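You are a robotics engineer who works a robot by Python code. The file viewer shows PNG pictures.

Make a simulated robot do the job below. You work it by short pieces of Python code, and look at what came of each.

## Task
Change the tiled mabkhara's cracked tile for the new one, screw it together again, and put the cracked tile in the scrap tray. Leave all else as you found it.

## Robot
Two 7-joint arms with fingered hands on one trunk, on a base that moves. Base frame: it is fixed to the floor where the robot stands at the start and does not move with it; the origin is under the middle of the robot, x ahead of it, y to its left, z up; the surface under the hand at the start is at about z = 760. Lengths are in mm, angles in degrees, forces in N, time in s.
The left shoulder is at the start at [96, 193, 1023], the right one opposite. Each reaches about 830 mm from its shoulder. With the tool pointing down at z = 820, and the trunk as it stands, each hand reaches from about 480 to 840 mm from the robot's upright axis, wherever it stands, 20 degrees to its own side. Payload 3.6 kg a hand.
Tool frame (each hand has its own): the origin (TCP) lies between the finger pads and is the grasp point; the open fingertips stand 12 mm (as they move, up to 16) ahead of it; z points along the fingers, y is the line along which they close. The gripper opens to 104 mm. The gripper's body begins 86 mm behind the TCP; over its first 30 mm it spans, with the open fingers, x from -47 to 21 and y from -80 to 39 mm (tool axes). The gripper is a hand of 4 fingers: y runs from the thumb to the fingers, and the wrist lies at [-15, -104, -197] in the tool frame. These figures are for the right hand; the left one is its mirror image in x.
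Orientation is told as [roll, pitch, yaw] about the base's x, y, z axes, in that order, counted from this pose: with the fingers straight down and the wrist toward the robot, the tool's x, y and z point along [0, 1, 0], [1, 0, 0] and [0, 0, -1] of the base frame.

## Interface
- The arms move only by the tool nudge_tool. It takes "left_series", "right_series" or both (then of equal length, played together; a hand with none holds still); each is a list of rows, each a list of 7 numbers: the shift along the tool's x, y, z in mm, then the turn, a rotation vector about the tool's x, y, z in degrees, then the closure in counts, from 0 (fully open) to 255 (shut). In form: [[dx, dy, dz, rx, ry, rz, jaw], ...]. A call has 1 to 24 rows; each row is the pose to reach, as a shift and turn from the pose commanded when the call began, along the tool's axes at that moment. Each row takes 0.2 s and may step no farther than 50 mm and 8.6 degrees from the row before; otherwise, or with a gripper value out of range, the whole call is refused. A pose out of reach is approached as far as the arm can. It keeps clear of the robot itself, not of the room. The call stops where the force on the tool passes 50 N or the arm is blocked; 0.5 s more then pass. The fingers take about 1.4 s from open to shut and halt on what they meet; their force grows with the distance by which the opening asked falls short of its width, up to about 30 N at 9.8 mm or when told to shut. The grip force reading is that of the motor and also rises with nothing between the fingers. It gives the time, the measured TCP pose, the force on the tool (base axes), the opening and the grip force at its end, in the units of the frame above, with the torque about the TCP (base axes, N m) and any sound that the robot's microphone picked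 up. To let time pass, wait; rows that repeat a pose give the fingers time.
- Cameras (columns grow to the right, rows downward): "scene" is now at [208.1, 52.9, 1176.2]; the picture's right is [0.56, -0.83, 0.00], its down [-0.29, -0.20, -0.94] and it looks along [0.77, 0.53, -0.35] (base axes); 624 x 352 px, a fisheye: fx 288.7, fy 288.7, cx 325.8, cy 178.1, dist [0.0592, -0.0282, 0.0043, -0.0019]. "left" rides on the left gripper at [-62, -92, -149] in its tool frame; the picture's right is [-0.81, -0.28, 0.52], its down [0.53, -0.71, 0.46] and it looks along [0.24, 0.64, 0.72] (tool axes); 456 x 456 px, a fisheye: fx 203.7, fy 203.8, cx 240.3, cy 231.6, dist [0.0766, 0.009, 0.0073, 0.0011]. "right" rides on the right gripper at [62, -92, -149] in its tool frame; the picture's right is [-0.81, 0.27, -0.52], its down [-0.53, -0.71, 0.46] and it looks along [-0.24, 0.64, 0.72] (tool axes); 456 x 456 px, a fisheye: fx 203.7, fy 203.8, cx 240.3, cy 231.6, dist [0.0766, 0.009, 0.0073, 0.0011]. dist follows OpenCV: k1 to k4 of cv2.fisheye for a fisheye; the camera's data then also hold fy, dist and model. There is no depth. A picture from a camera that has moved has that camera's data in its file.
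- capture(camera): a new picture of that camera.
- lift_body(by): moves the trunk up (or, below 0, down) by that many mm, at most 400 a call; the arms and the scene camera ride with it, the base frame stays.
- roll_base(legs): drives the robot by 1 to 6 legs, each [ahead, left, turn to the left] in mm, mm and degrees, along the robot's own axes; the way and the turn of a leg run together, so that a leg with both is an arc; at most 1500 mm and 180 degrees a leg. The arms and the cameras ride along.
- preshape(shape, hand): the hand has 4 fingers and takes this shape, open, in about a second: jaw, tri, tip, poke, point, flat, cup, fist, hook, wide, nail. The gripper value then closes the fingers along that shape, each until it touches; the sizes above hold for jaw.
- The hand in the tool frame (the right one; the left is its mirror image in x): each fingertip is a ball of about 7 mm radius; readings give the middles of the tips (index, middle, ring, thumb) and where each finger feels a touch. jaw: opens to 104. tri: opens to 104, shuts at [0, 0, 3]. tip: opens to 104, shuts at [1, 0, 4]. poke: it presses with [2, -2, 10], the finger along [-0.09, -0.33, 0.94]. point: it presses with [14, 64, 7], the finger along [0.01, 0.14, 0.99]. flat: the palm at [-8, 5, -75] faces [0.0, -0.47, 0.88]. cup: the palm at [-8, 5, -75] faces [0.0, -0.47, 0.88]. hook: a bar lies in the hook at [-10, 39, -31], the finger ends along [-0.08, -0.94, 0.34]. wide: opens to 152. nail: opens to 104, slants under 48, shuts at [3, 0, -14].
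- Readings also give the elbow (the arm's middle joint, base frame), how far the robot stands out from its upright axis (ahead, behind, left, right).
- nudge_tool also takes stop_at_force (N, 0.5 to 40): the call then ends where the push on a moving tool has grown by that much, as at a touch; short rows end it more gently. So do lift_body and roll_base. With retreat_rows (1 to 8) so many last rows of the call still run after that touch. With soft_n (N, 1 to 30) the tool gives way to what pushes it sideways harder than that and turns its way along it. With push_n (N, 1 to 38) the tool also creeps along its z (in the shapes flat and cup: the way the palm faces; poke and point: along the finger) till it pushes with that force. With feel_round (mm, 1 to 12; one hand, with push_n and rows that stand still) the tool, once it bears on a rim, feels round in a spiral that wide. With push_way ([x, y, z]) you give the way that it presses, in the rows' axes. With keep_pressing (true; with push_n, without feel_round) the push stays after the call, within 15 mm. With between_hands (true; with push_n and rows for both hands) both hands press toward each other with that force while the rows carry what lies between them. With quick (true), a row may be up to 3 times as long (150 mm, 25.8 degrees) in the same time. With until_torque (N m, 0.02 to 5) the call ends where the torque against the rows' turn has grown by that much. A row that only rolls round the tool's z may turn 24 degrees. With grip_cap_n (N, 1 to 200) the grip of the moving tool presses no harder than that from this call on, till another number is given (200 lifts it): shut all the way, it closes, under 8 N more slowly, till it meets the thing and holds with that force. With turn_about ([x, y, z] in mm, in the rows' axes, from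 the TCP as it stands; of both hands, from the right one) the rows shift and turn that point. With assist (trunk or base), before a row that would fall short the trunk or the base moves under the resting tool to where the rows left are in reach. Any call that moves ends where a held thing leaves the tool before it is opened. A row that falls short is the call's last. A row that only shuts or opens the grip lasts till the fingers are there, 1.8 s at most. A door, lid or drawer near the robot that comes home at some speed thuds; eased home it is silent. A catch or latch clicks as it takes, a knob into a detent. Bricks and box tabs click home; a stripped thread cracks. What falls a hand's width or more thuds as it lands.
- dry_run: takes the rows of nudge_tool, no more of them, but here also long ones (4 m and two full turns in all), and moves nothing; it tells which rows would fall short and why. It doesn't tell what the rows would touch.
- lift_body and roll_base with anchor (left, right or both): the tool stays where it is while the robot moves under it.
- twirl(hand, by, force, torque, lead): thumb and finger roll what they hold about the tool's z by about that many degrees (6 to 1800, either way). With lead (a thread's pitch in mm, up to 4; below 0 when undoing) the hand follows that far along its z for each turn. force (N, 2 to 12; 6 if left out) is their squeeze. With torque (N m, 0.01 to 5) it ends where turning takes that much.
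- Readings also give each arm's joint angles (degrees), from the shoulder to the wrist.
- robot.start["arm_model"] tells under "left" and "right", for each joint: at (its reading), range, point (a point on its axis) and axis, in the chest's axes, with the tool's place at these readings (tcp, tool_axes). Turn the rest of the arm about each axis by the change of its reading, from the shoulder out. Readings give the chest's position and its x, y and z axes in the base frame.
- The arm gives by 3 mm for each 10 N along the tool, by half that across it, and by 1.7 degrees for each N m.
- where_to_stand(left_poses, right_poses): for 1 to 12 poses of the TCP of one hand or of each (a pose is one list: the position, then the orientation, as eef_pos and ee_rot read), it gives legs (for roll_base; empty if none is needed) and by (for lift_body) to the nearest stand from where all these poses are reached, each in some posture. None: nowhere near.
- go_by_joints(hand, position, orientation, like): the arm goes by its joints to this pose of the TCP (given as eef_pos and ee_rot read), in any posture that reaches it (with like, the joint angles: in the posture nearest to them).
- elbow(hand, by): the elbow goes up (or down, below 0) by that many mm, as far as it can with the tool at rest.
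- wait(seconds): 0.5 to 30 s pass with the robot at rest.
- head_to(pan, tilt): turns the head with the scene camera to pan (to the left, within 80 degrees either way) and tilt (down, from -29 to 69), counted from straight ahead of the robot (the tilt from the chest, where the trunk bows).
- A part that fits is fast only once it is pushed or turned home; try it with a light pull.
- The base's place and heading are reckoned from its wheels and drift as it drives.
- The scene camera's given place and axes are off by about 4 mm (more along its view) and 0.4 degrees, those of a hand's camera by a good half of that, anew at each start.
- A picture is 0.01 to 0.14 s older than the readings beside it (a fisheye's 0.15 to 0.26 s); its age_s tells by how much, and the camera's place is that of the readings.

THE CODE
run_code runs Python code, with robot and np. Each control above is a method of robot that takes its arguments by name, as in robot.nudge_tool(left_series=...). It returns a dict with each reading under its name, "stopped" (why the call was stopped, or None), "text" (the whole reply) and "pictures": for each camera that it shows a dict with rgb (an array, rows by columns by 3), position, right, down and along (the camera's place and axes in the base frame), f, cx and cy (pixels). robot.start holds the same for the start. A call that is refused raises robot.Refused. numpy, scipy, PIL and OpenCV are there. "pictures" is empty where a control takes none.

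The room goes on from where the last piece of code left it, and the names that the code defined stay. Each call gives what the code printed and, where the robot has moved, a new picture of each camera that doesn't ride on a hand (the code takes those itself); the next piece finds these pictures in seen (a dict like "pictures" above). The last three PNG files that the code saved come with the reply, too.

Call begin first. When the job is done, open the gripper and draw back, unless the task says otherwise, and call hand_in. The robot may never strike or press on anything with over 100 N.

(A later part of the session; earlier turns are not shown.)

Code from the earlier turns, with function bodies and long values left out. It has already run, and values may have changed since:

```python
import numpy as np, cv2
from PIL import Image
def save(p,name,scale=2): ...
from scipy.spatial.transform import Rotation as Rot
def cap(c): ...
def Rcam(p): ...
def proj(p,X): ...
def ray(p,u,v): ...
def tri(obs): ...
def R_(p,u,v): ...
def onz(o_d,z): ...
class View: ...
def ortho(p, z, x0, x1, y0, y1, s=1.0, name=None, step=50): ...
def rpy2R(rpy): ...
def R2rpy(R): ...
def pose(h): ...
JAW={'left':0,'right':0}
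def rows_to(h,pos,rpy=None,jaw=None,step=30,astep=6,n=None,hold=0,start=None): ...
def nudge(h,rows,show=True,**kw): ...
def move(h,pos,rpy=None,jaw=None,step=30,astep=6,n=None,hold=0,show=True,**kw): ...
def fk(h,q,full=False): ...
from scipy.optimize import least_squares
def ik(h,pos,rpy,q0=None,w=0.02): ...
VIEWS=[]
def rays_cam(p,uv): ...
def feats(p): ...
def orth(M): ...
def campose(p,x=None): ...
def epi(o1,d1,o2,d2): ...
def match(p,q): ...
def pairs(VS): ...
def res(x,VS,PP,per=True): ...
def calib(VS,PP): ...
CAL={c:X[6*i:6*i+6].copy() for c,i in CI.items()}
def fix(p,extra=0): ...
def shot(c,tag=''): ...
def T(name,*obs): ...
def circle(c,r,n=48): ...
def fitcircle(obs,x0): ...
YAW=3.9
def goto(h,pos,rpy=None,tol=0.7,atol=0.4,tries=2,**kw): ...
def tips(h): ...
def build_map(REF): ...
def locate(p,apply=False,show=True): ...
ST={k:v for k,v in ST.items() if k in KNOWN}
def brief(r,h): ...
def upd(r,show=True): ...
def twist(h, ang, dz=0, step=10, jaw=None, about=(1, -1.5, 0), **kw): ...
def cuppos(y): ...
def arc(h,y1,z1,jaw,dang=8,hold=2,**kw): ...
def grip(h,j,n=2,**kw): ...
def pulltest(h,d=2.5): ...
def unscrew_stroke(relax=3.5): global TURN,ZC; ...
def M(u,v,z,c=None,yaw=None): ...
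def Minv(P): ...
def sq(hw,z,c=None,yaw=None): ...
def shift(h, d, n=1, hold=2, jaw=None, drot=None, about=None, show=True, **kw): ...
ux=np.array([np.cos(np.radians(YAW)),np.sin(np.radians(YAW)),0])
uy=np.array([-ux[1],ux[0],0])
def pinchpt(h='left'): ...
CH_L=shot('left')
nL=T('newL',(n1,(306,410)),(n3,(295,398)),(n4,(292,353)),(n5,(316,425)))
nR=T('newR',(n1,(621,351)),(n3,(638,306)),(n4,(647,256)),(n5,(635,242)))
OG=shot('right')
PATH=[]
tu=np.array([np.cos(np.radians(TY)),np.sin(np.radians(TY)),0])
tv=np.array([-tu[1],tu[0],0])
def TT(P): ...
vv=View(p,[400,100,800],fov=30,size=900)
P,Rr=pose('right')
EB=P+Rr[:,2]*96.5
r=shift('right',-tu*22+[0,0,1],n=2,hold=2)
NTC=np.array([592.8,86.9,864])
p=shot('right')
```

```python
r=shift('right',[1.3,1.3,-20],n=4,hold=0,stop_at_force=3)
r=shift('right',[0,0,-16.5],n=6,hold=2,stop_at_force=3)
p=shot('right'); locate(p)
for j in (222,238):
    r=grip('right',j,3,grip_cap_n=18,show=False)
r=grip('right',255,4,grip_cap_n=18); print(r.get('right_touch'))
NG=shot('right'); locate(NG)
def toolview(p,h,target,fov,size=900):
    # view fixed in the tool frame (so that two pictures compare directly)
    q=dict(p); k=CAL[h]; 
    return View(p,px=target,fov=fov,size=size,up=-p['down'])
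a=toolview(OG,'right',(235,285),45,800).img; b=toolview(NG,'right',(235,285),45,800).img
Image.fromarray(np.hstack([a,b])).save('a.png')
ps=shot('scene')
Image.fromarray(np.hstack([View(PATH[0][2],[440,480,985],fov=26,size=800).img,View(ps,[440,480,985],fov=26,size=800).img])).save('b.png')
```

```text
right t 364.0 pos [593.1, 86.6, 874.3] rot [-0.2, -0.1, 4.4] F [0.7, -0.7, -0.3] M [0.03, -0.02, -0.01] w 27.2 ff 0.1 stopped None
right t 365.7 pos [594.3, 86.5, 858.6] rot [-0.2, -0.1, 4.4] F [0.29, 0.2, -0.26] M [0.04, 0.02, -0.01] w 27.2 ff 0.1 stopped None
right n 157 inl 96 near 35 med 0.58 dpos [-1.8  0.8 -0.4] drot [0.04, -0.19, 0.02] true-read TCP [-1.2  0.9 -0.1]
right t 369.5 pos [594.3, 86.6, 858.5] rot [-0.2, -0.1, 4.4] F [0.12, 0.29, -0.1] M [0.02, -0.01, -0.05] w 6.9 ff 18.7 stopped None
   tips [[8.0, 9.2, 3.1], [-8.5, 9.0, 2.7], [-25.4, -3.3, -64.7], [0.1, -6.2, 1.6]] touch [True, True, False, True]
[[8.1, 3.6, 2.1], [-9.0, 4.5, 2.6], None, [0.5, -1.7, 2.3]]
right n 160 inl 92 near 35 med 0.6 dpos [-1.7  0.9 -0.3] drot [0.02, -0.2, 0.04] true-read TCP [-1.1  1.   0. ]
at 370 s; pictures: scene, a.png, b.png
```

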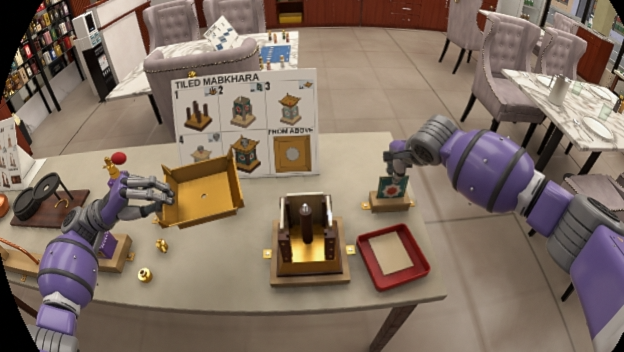

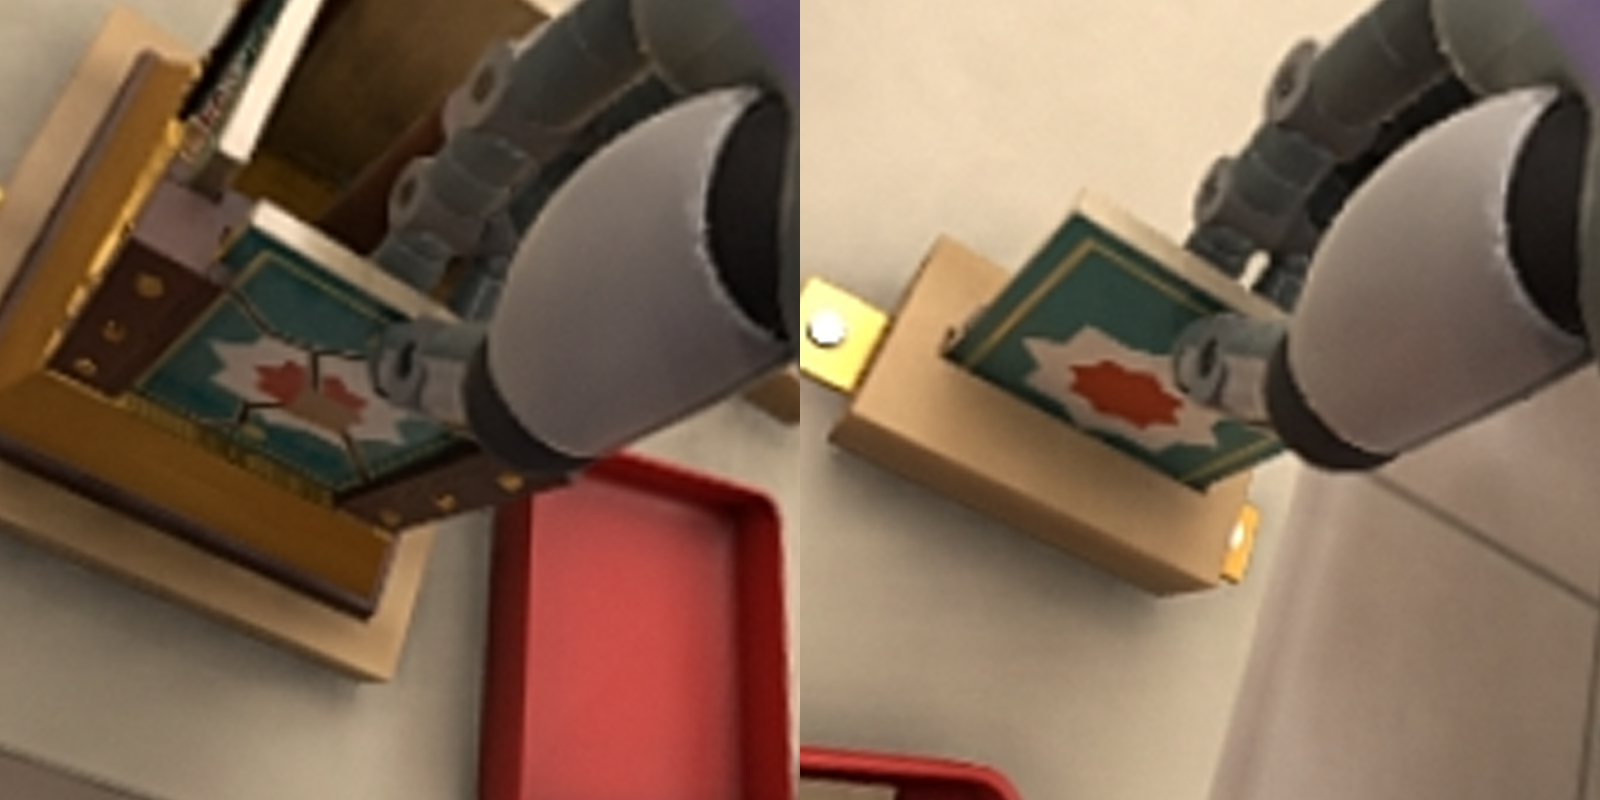

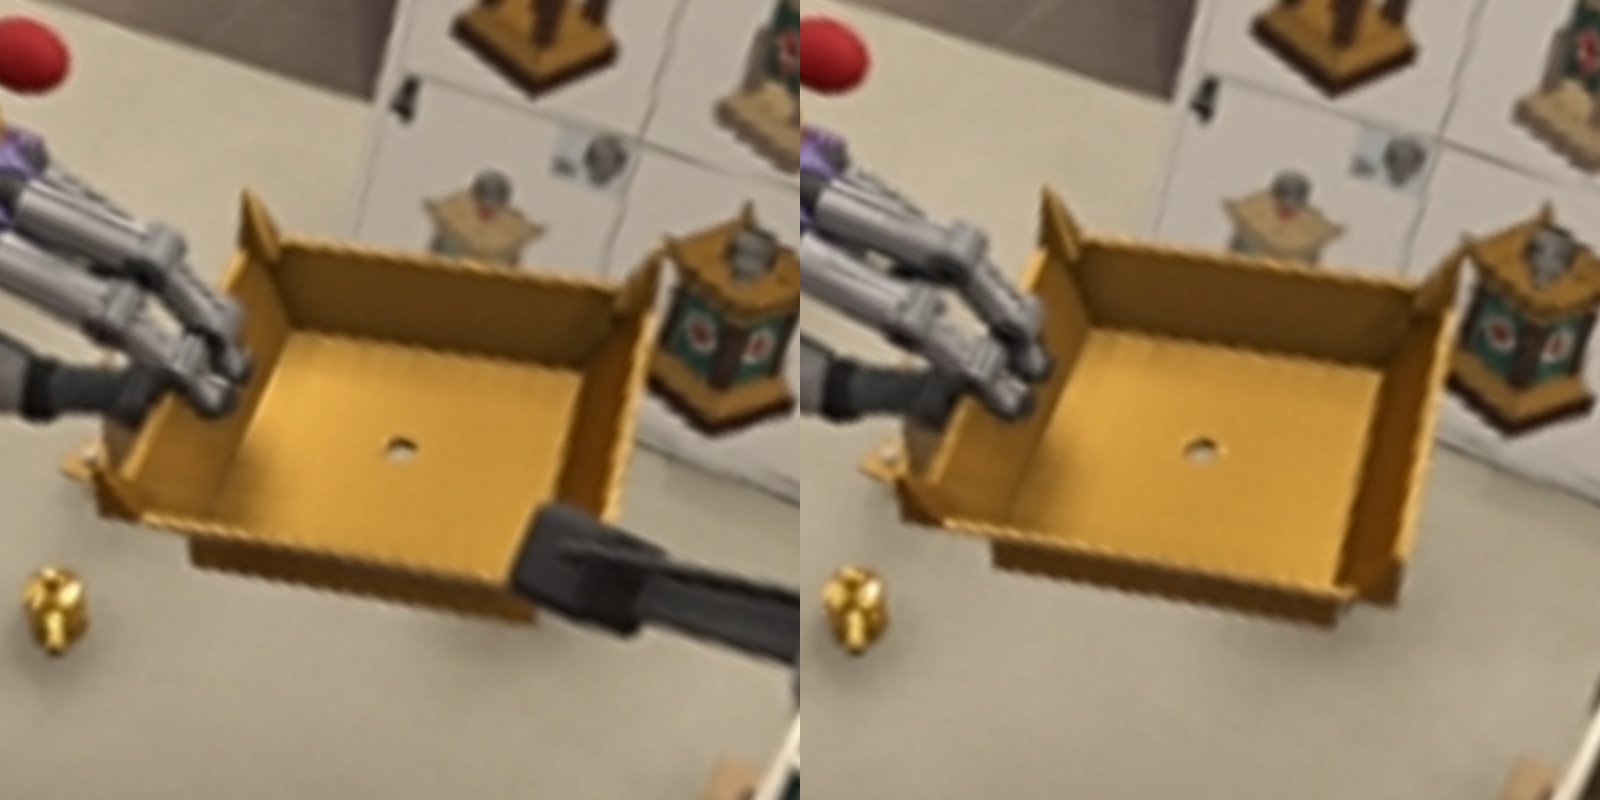

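```python
r=shift('right',[0,0,45],n=12,hold=1,stop_at_force=5)
if not r['stopped']:
    move('right',[560,110,1045],[0,0,4.2],step=20)
    move('right',[402,286,1045],[0,0,4.0],step=20,hold=1)
    goto('right',[402,286,1016],[0,0,4.0],step=10,tries=0)
    upd(robot.wait(seconds=0.5),False); print(ST['right_joint angles'],PATH[-1][0]['right_joint angles'])
    p=shot('right'); o=locate(p); ps=shot('scene')
    a=toolview(PATH[-1][1],'right',(225,295),42,800).img; b=toolview(p,'right',(225,295),42,800).img
    Image.fromarray(np.hstack([a,b])).save('a.png')
    Image.fromarray(np.hstack([View(PATH[-1][2],M(-45,0,925),fov=18,size=800).img,View(ps,M(-45,0,925),fov=18,size=800).img])).save('b.png')
```

```text
right t 372.3 pos [595.2, 87.0, 902.6] rot [-0.1, 0.3, 4.5] F [0.4, -0.4, -1.3] M [0.0, 0.0, 0.04] w 6.8 ff 18.5 stopped None
   tips [[8.0, 9.2, 3.1], [-8.5, 9.0, 2.7], [-25.4, -3.3, -64.7], [0.1, -6.2, 1.6]] touch [True, True, False, True]
right t 374.4 pos [560.2, 111.3, 1046.2] rot [-0.1, 0.3, 3.9] F [-0.2, -0.2, -0.3] M [-0.03, 0.0, -0.01] w 6.9 ff 18.1 stopped None
   tips [[8.0, 9.2, 3.1], [-8.3, 9.2, 3.2], [-25.4, -3.3, -64.7], [-0.6, -6.8, 1.8]] touch [True, True, False, True]
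right t 377.3 pos [401.2, 284.5, 1045.3] rot [0.1, -0.1, 3.8] F [-0.7, 0.7, -1.0] M [0.0, -0.01, 0.04] w 6.8 ff 18.0 stopped None
   tips [[8.0, 9.2, 3.1], [-8.3, 9.2, 3.2], [-25.4, -3.3, -64.7], [-0.6, -6.8, 1.8]] touch [True, True, False, True]
right t 378.3 pos [401.9, 286.9, 1014.9] rot [0.3, -0.2, 3.9] F [0.2, 0.3, 0.0] M [0.01, -0.01, 0.02] w 6.8 ff 18.6 stopped None
   tips [[8.0, 9.2, 3.1], [-8.3, 9.2, 3.2], [-25.4, -3.3, -64.7], [-0.6, -6.8, 1.8]] touch [True, True, False, True]
[99.4, 20.3, -77.7, 119.1, 43.9, -101.5, 84.8] [95.9, 19.2, -73.4, 119.0, 41.8, -104.8, 81.4]
right n 441 inl 353 near 228 med 0.33 dpos [-2.4  2.7 -0.1] drot [0.12, -0.09, -0.07] true-read TCP [-2.2  2.8 -0.1]
at 379 s; pictures: scene, a.png, b.png
```

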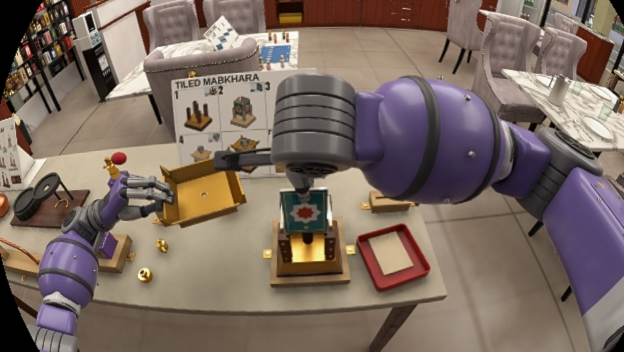

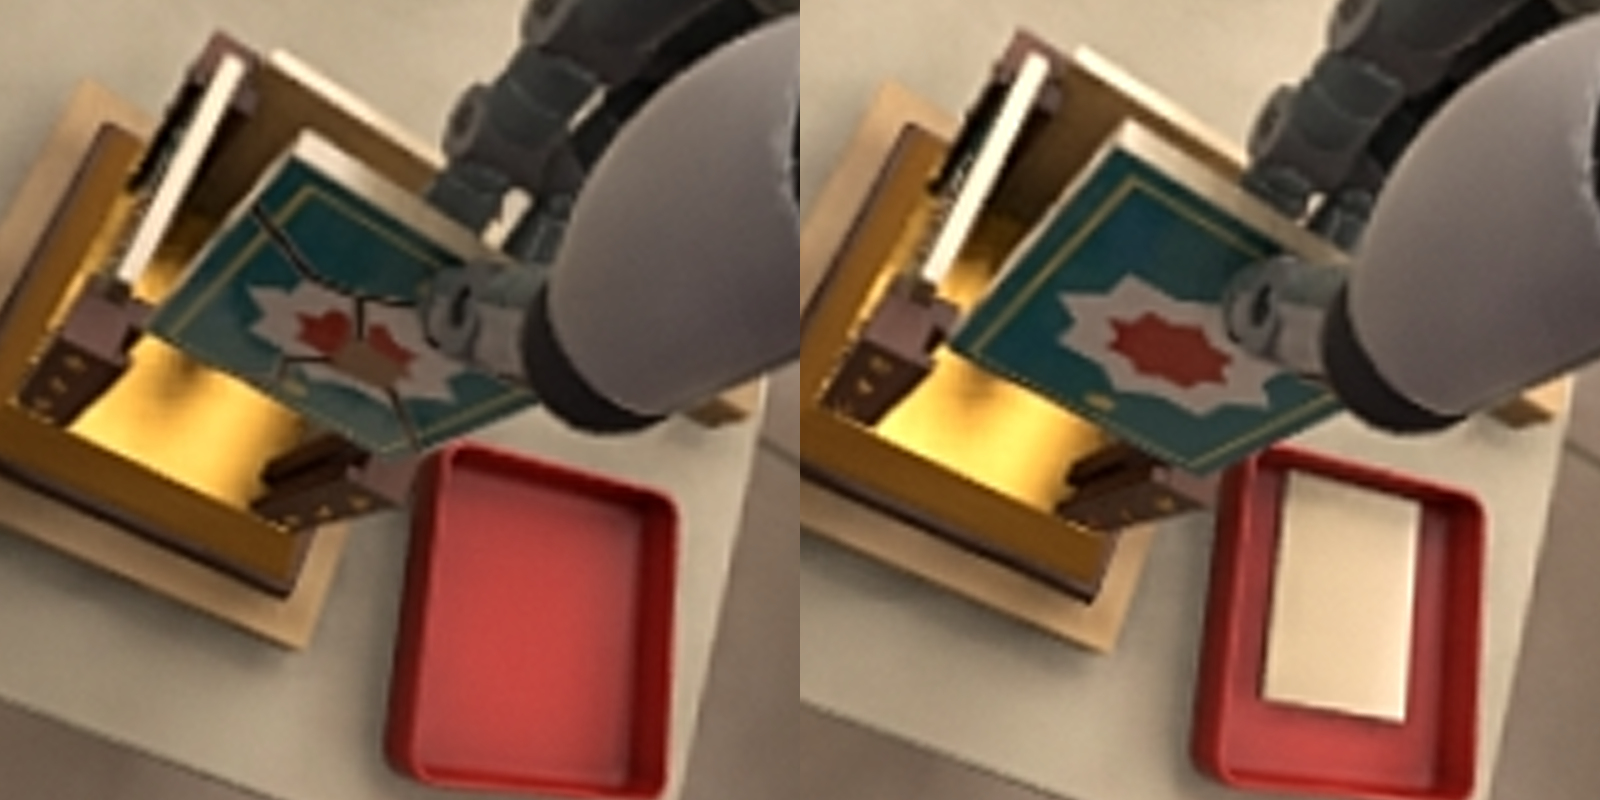

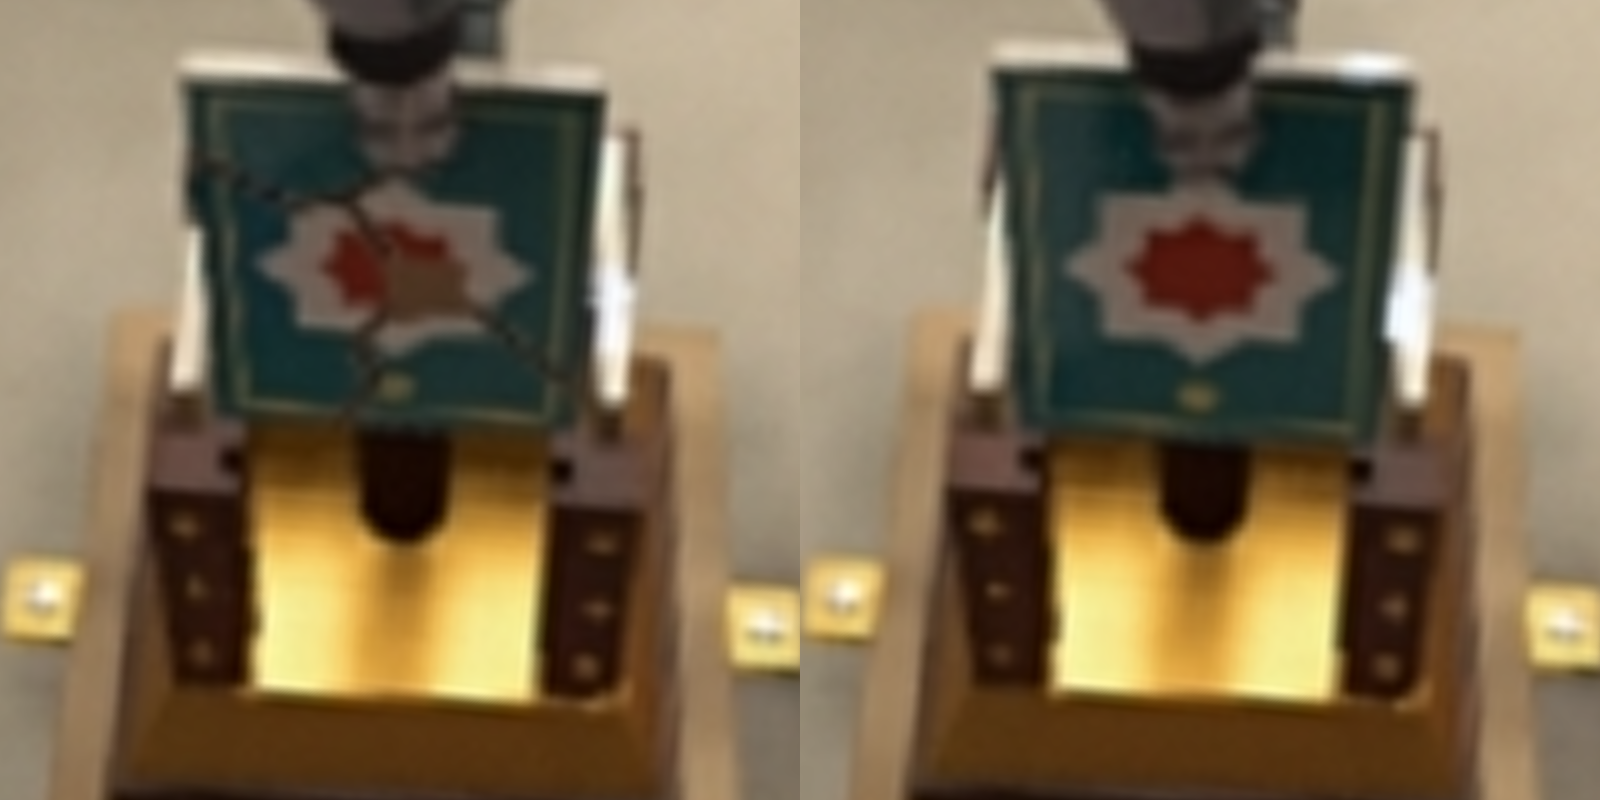

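```python
def fit_tile(obs,W=74.0,H=100.0):
    # model: front face corners in the tile frame (origin: middle of the bottom edge, mid-plane; x inward, y left, z up)
    K={'TL':[-2.5,W/2,H],'TR':[-2.5,-W/2,H],'BL':[-2.5,W/2,0],'BR':[-2.5,-W/2,0]}
    Rm=Rot.from_euler('z',YAW,degrees=True).as_matrix()
    def f(x):
        Rr=Rm@Rot.from_rotvec(np.radians(x[3:6])).as_matrix(); o=M(*x[:3]); out=[]
        for v,d in obs:
            for k,uv in d.items(): out+=list((v.proj(o+Rr@np.array(K[k]))[0]-uv)/v.f*v.p['f'])
        return out
    s=least_squares(f,[-45,0,920,0,0,0]); print('bottom mid (u,v,z)',s.x[:3],'rot',np.round(s.x[3:],1),'res px',np.round(np.abs(s.fun).max(),2)); return s.x
pn,psn=p,ps
for q in (PATH[-1][1],PATH[-1][2],pn,psn): locate(q,True,False)
xo=fit_tile([(toolview(PATH[-1][1],'right',(225,295),42,800),{'TL':(291,152),'BL':(146,330),'BR':(384,458)})])
xn=fit_tile([(toolview(pn,'right',(225,295),42,800),{'TL':(315,143),'BL':(146,346),'BR':(402,477)})])
so=View(PATH[-1][2],M(-45,0,925),fov=18,size=800); sn=View(psn,M(-45,0,925),fov=18,size=800)
Image.fromarray(np.hstack([so.img,sn.img])).save('b.png')
```

```text
bottom mid (u,v,z) [-41.5  -2.2 906.5] rot [-0.7  3.4 -1.3] res px 0.0
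bottom mid (u,v,z) [-50.4  -1.2 921.1] rot [-0.3  4.8 -0.3] res px 0.0
at 379 s; pictures: b.png
```

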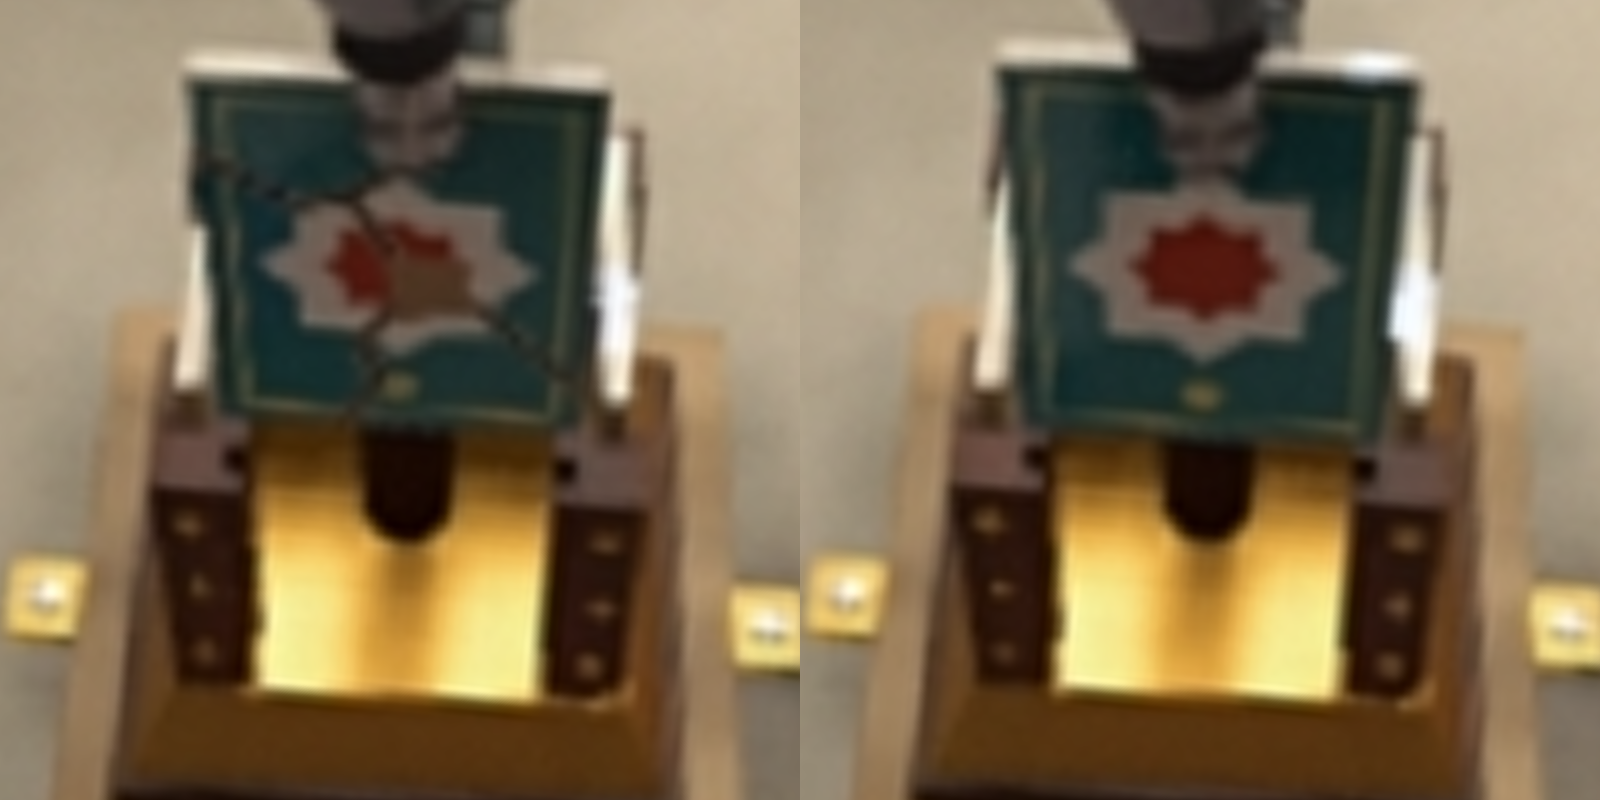

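```python
for H in (100,98):
    xo=fit_tile([(toolview(PATH[-1][1],'right',(225,295),42,800),{'TL':(291,152),'BL':(146,330),'BR':(384,458)}),(so,{'TL':(188,80),'TR':(610,91),'BL':(221,417),'BR':(577,430)})],H=H)
    xn=fit_tile([(toolview(pn,'right',(225,295),42,800),{'TL':(315,143),'BL':(146,346),'BR':(402,477)}),(sn,{'TL':(197,67),'TR':(618,78),'BL':(222,427),'BR':(581,441)})],H=H)
print(Minv(np.array(PATH[-1][0]['right_eef_pos'])+PATH[-1][3]),Minv(pose('right')[0]+o))
for s_,_,_,oo in PATH: print(Minv(np.array(s_['right_eef_pos'])+oo))
print('grooves',Minv(onz(sn.ray(237,459),900.5)),Minv(onz(sn.ray(565,469),900.5)))
```

```text
bottom mid (u,v,z) [-44.5   0.1 917.1] rot [-0.3  1.9  0.1] res px 1.41
bottom mid (u,v,z) [-50.4  -0.9 922.4] rot [-0.1  4.6  0.3] res px 0.72
bottom mid (u,v,z) [-44.9   0.2 917.8] rot [-0.1  2.6  0.2] res px 1.51
bottom mid (u,v,z) [-50.7  -0.8 923.2] rot [0.1 5.5 0.5] res px 0.53
[ -45.9   -0.3 1016.9] [ -47.8    2.1 1014.8]
[-45.2  -2.4 957.4]
[-42.4   0.5 985.1]
[-44.4   1.  999.3]
[ -45.9   -0.3 1016.9]
grooves [-45.   34.6 900.5] [-43.8 -35.1 900.5]
at 379 s; pictures: none, as the robot has not moved
```

```python
B=M(*xn[:3])-o   # bottom edge in reading coordinates
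r=shift('right',ux*5.6+uy*0.9+[0,0,-8],n=4,hold=1,drot=-4.0*uy,about=B)
r=shift('right',[0,0,-9],n=5,hold=3,stop_at_force=2)
def look_tile():
    global pn,psn,o,tn,sn
    upd(robot.wait(seconds=0.5),False)
    pn=shot('right'); o=locate(pn,True); psn=shot('scene'); locate(psn,True,False)
    tn=toolview(pn,'right',(225,295),42,800); sn=View(psn,M(-45,0,925),fov=18,size=800)
    Image.fromarray(np.hstack([tn.img,sn.img])).save('a.png')
look_tile()
```

```text
right t 380.2 pos [400.8, 286.6, 1007.8] rot [0.0, -4.1, 4.4] F [0.5, 0.1, -1.2] M [-0.02, 0.03, -0.01] w 7.2 ff 17.8 stopped None
   tips [[7.2, 6.9, 2.9], [-10.3, 8.8, 3.4], [-25.4, -3.3, -64.7], [-0.6, -6.8, 1.8]] touch [True, True, False, True]
right t 382.3 pos [401.3, 287.3, 998.3] rot [0.0, -4.1, 4.4] F [0.0, -0.08, -0.91] M [0.0, 0.03, 0.02] w 5.6 ff 17.4 stopped None
   tips [[7.2, 6.9, 2.9], [-10.3, 8.8, 3.4], [-25.4, -3.3, -64.7], [-0.3, -6.6, 1.5]] touch [True, True, False, True]
right n 452 inl 355 near 215 med 0.35 dpos [-0.1  1.7  0.1] drot [0.09, -0.01, 0.01] true-read TCP [-0.1  2.   0. ]
at 383 s; pictures: scene, a.png
```

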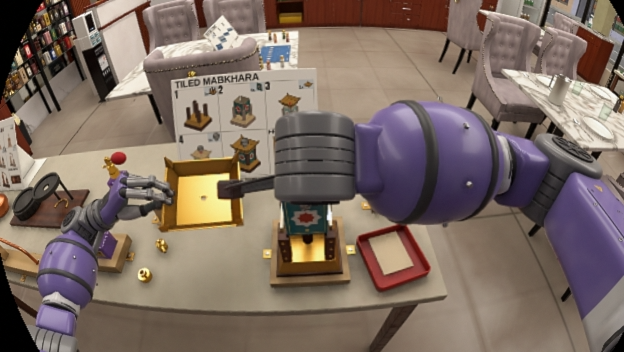

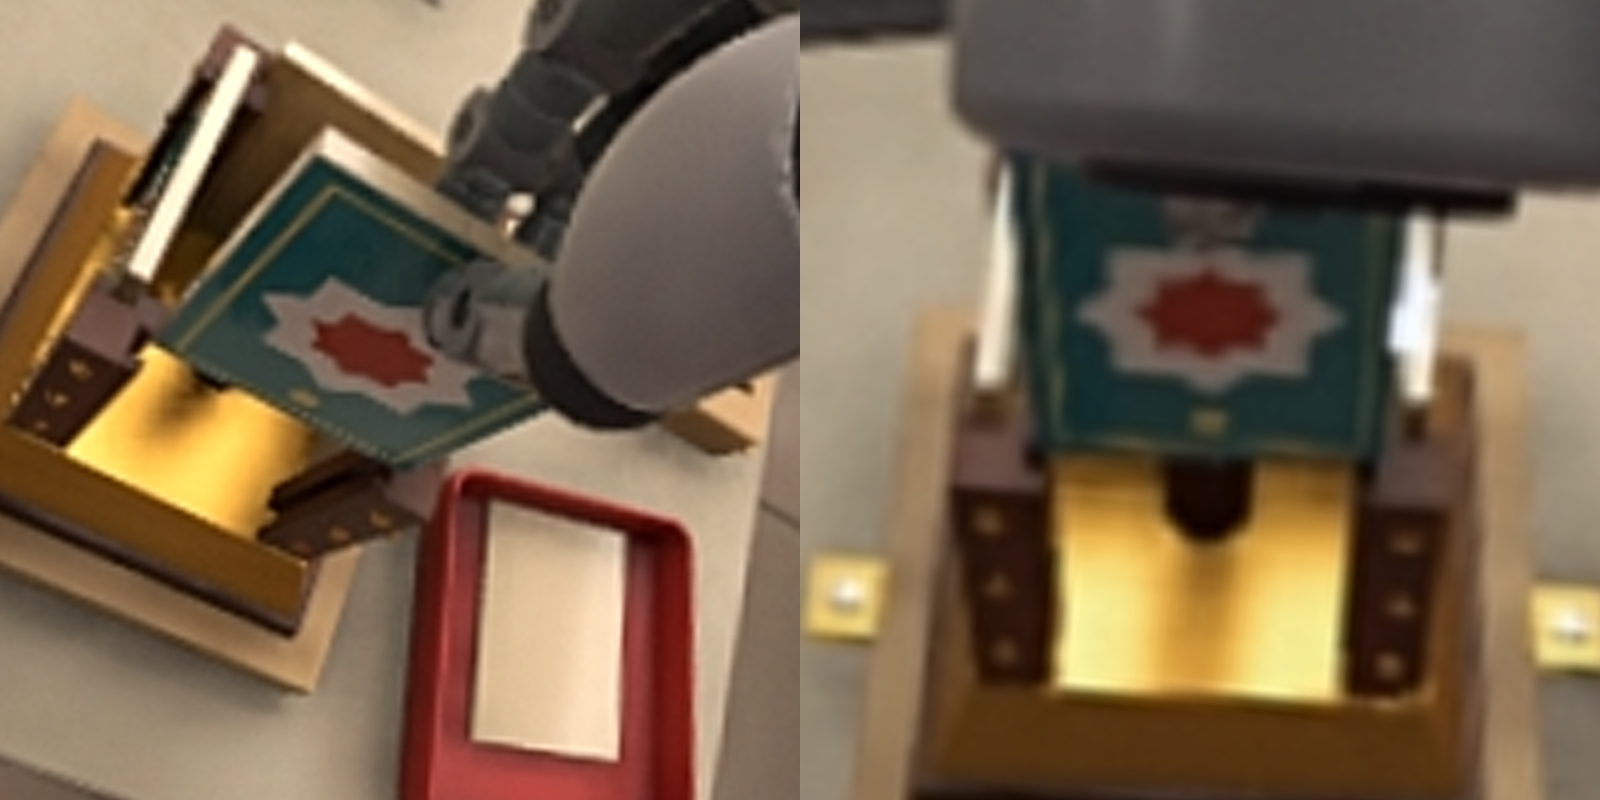

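```python
brief(ST,'left'); print(ST.get('left_touch'),ST['left_joint angles'],ST['chest position'])
sc=[q for q in VIEWS if q['cam']=='scene'][-3:]
Image.fromarray(np.hstack([View(q,[440,480,985],fov=28,size=620).img for q in sc])).save('b.png')
pl=shot('left')
Image.fromarray(np.hstack([toolview(CH_L,'left',(255,275),70,800).img,toolview(pl,'left',(255,275),70,800).img])).save('c.png')
save(pn,'a.png')
```

```text
left t 382.8 pos [413.2, 538.3, 978.8] rot [3.9, -69.2, -73.6] F [-0.17, -0.12, -2.32] M [0.12, 0.03, 0.04] w 2.4 ff 30.3 stopped None
   tips [[-9.2, 2.0, 1.4], [10.0, 8.2, 3.9], [25.4, -4.1, -66.0], [4.8, -3.9, 1.2]] touch [True, True, False, True]
[[-10.6, 2.0, -1.0], [10.7, 6.5, 1.2], None, [3.8, -1.2, 2.9]] [36.1, 39.9, 3.6, 66.5, 144.0, -89.3, -95.3] [-11.1, 253.6, 1226.0]
at 383 s; pictures: b.png, c.png, a.png
```

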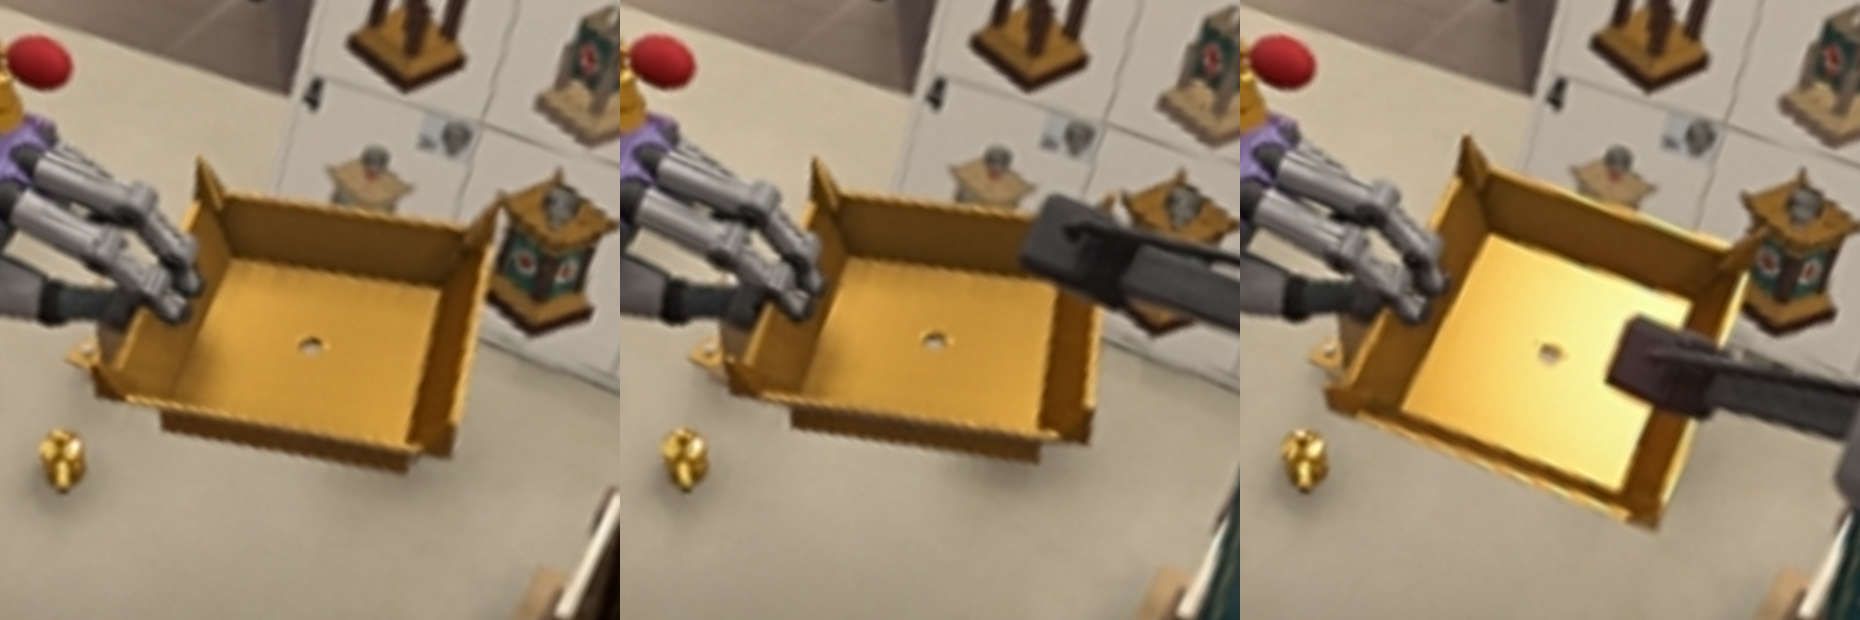

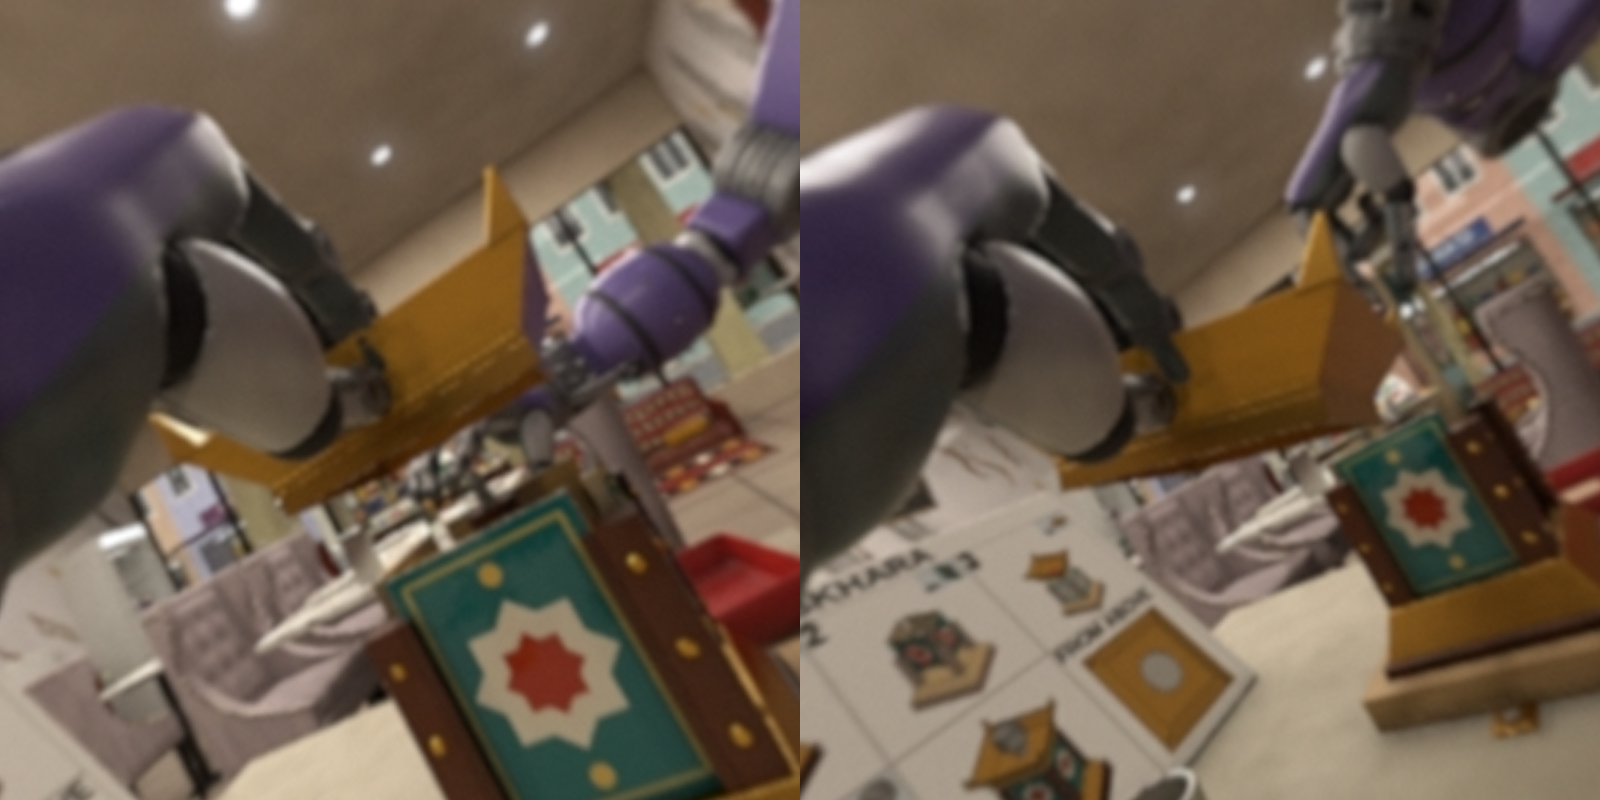

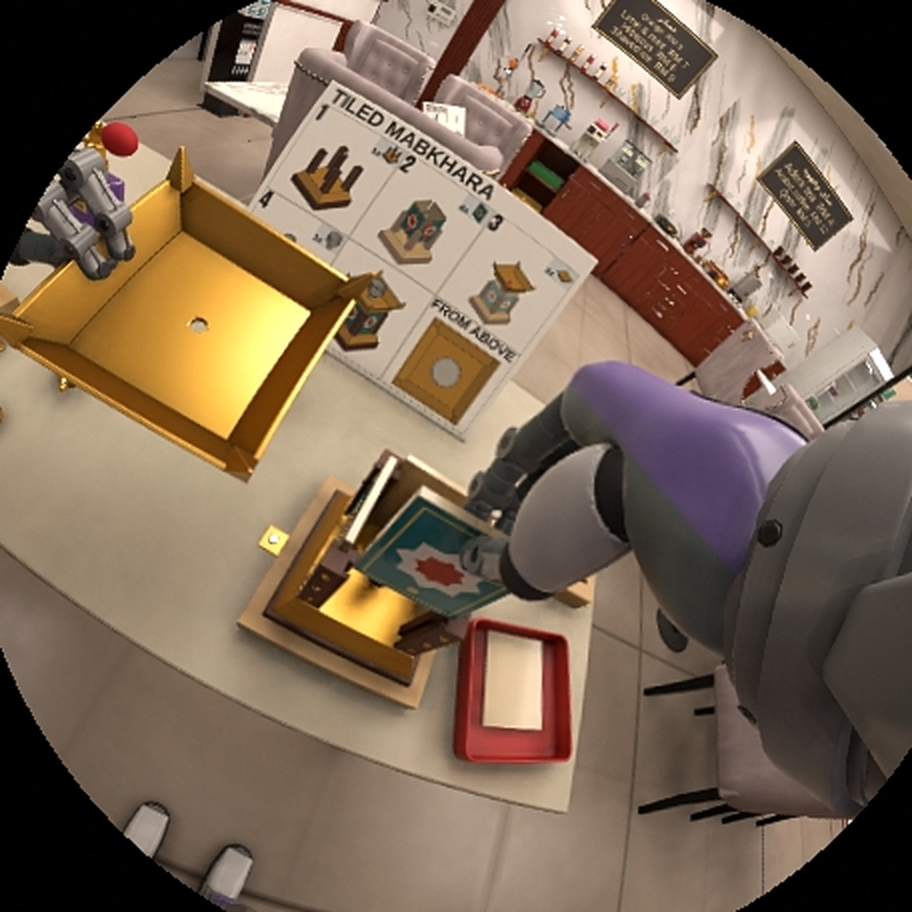

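```python
cr=View(pn,[440,470,985],fov=62,size=1000).save('a.png'); cs=View(psn,[440,480,985],fov=26,size=1000).save('b.png')
xn=fit_tile([(tn,{'TL':(317,149),'BL':(158,340),'BR':(398,470)}),(sn,{'BL':(230,452),'BR':(578,465)})])
```

```text
bottom mid (u,v,z) [-41.1  -2.1 901.3] rot [-0.2 -0.8 -0.4] res px 1.38
at 383 s; pictures: a.png, b.png
```

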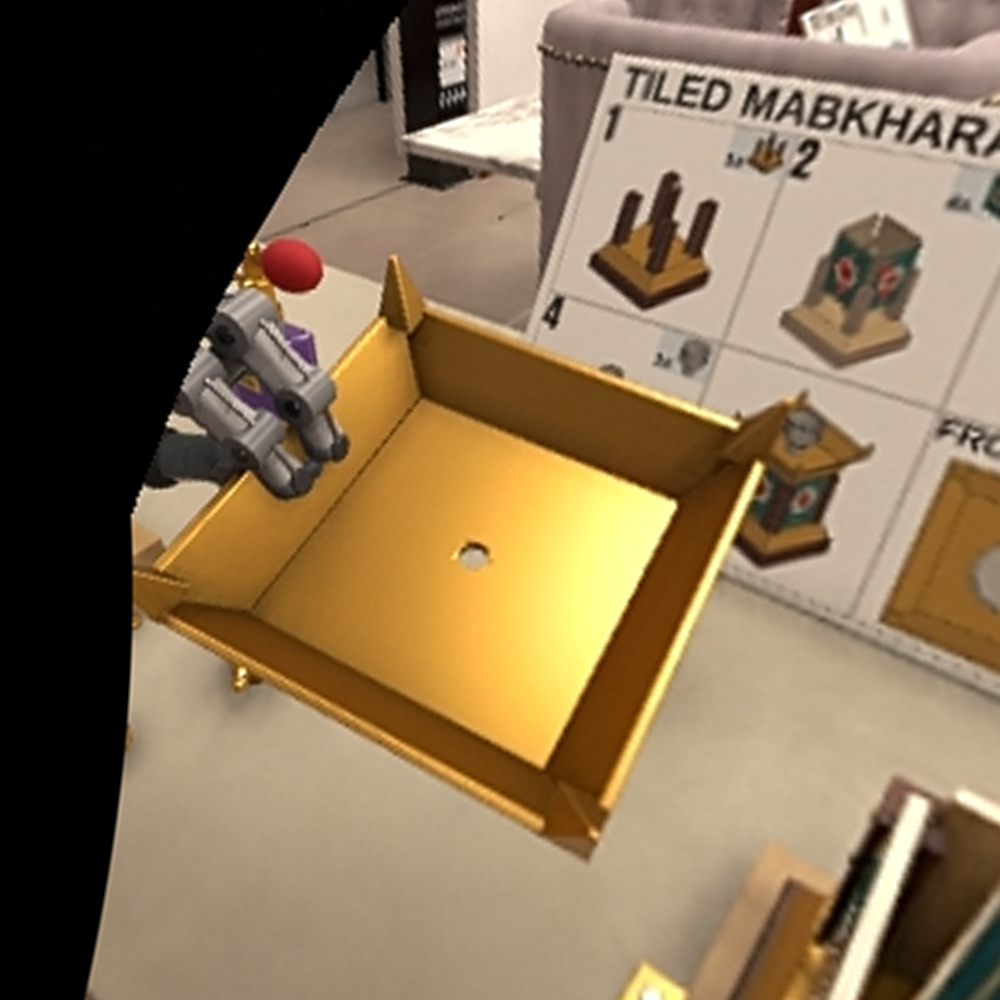

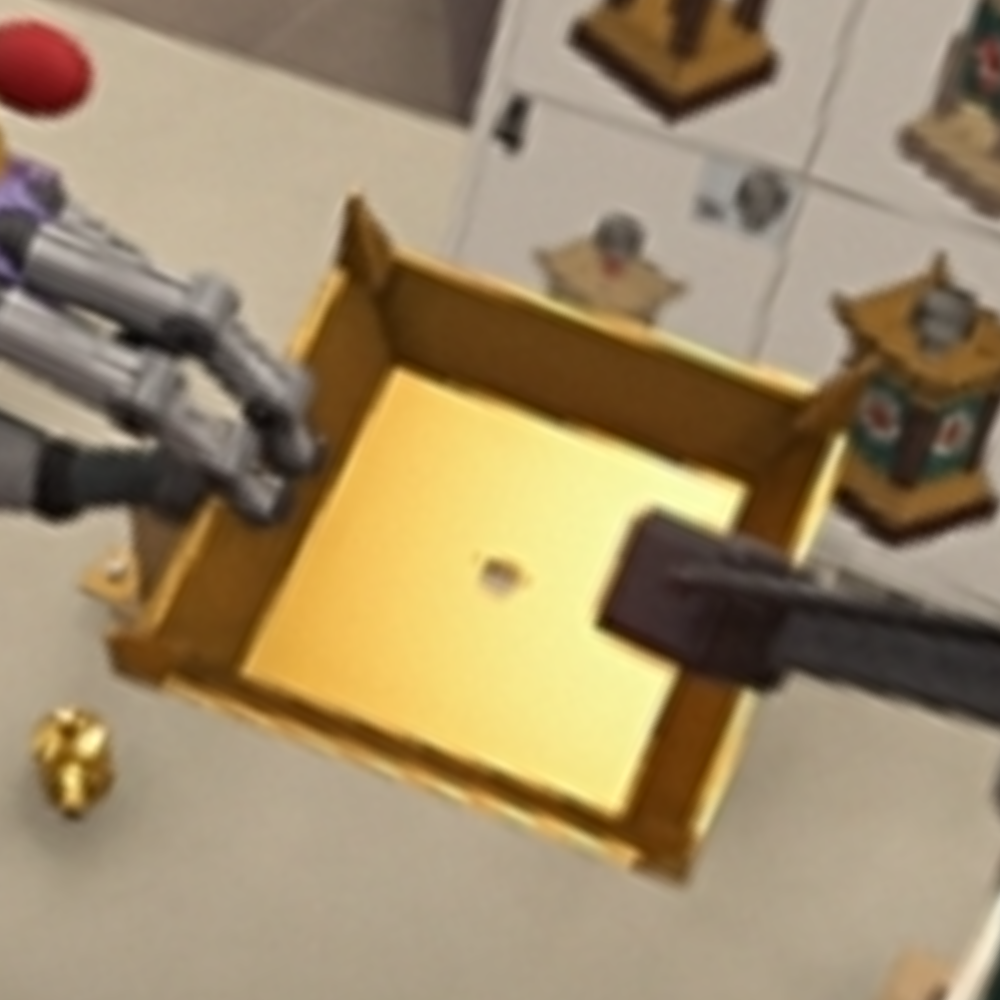

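```python
FW=51.3; TW=70.8; TH=43.0
CK={'tFL':[TW,TW,TH],'tFR':[TW,-TW,TH],'tNL':[-TW,TW,TH],'tNR':[-TW,-TW,TH],'fFL':[FW,FW,0],'fFR':[FW,-FW,0],'fNL':[-FW,FW,0],'fNR':[-FW,-FW,0],'h':[0,0,0]}
RM=Rot.from_euler('z',YAW,degrees=True).as_matrix()
def fit_crown(obs,x0=(0,180,960,0,0,15)):
    def f(x):
        Rr=RM@Rot.from_rotvec(np.radians(x[3:6])).as_matrix(); o_=M(*x[:3]); out=[]
        for v,d in obs:
            for k,uv in d.items(): out+=list((v.proj(o_+Rr@np.array(CK[k]))[0]-uv)/v.f*v.p['f'])
        return out
    s=least_squares(f,x0); print('crown hole (u,v,z)',s.x[:3],'rot',np.round(s.x[3:],1),'res px',np.round(np.abs(s.fun).max(),2),np.round(np.std(s.fun),2)); return s.x
xc=fit_crown([(cr,{'tFL':(393,254),'tFR':(806,392),'fFL':(421,398),'fFR':(676,502),'fNL':(253,610),'fNR':(545,768),'h':(473,553)}),(cs,{'tFL':(355,192),'tFR':(880,357),'fFL':(396,367),'fFR':(747,487),'fNL':(243,670),'fNR':(621,816),'h':(500,574)})])
Rc=RM@Rot.from_rotvec(np.radians(xc[3:])).as_matrix(); print('crown up',np.round(Rc[:,2],3),'tilt',np.degrees(np.arccos(Rc[2,2])))
P,Rr=pose('left'); print('TCP in crown frame',Rc.T@(P-M(*xc[:3])))
# hand orientation that would make the crown level and square
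Rgoal=RM@Rc.T@Rr; Pgoal=M(0,0,922+35)+RM@Rc.T@(P-M(*xc[:3])); print(Pgoal,R2rpy(Rgoal))
print(ik('left',Pgoal,R2rpy(Rgoal)),ik('left',Pgoal-[0,0,35],R2rpy(Rgoal)))
for nm,v,uv in (('r',tn,(158,340)),('r',tn,(398,470)),('s',sn,(230,452)),('s',sn,(578,465))): print(nm,Minv(onz(v.ray(*uv),903.8)))
```

```text
crown hole (u,v,z) [  3.5 187.6 960.2] rot [  8.1 -12.7   8.8] res px 2.71 0.87
crown up [-0.2 -0.2  1. ] tilt 15.080126777182855
TCP in crown frame [-7.4 66.1 12.6]
[435.6 356.2 969.6] [-40.5 -70.2 -40.6]
(array([ 39.,  13.,   6.,  76., 122., -83., -76.]), 0.0, array([115., 520., 933.])) (array([ 40.,  13.,   5.,  68., 123., -86., -83.]), 0.0, array([119., 519., 935.]))
r [-44.3  33.4 903.8]
r [-45.4 -37.2 903.8]
s [-45.4  35.8 903.8]
s [-44.8 -37.5 903.8]
at 383 s; pictures: none, as the robot has not moved
```

```python
def path(h,pts,jaw=None,show=True,**kw):
    P,Rr=pose(h); j=JAW[h] if jaw is None else jaw
    return nudge(h,[[*map(float,Rr.T@np.array(d,float)),0,0,0,j] for d in pts],show,**kw)
d0=-2.1*ux+1.2*uy
r=path('right',[d0,d0+[0,0,-1]]+[d0+[0,0,-z] for z in (3,5,7.5,10,13,16)],stop_at_force=3)
if not r['stopped']:
    z0=r['right_eef_pos'][2]
    r=path('right',[ux*2.0*min(1,i/8)+[0,0,-5*i] for i in range(1,14)]+[ux*2+[0,0,-65-2*i] for i in range(1,7)],stop_at_force=5)
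brief(r,'left')
pn=shot('right'); psn=shot('scene')
Image.fromarray(np.hstack([View(pn,M(-45,0,890),fov=50,size=800).img,View(psn,[430,390,930],fov=42,size=800).img])).save('a.png')
```

```text
right t 384.6 pos [400.1, 288.6, 992.5] rot [0.0, -4.1, 4.4] F [-0.1, 0.1, 0.9] M [0.0, -0.02, 0.0] w 5.8 ff 17.9 stopped stopped in row 6 (right hand): the force on the tool changed by as much as was asked; the commanded pose now lies on the row's line, as far along as the tool got
   tips [[7.2, 6.9, 2.9], [-10.3, 8.8, 3.4], [-25.4, -3.3, -64.7], [-0.3, -6.6, 1.5]] touch [True, True, False, True]
   extra {'stopped in row 6 (right hand)': "the force on the tool changed by as much as was asked; the commanded pose now lies on the row's line, as far along as the tool got"}
left t 384.6 pos [413.0, 538.2, 978.8] rot [3.9, -69.3, -73.8] F [0.4, 0.6, -2.0] M [0.12, 0.03, -0.04] w 2.4 ff 29.7 stopped stopped in row 6 (right hand): the force on the tool changed by as much as was asked; the commanded pose now lies on the row's line, as far along as the tool got
   tips [[-11.2, 4.5, 1.9], [9.7, 8.4, 3.9], [25.4, -4.1, -66.0], [2.3, -4.1, 0.9]] touch [True, True, False, True]
   extra {'stopped in row 6 (right hand)': "the force on the tool changed by as much as was asked; the commanded pose now lies on the row's line, as far along as the tool got"}
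at 385 s; pictures: scene, a.png
```

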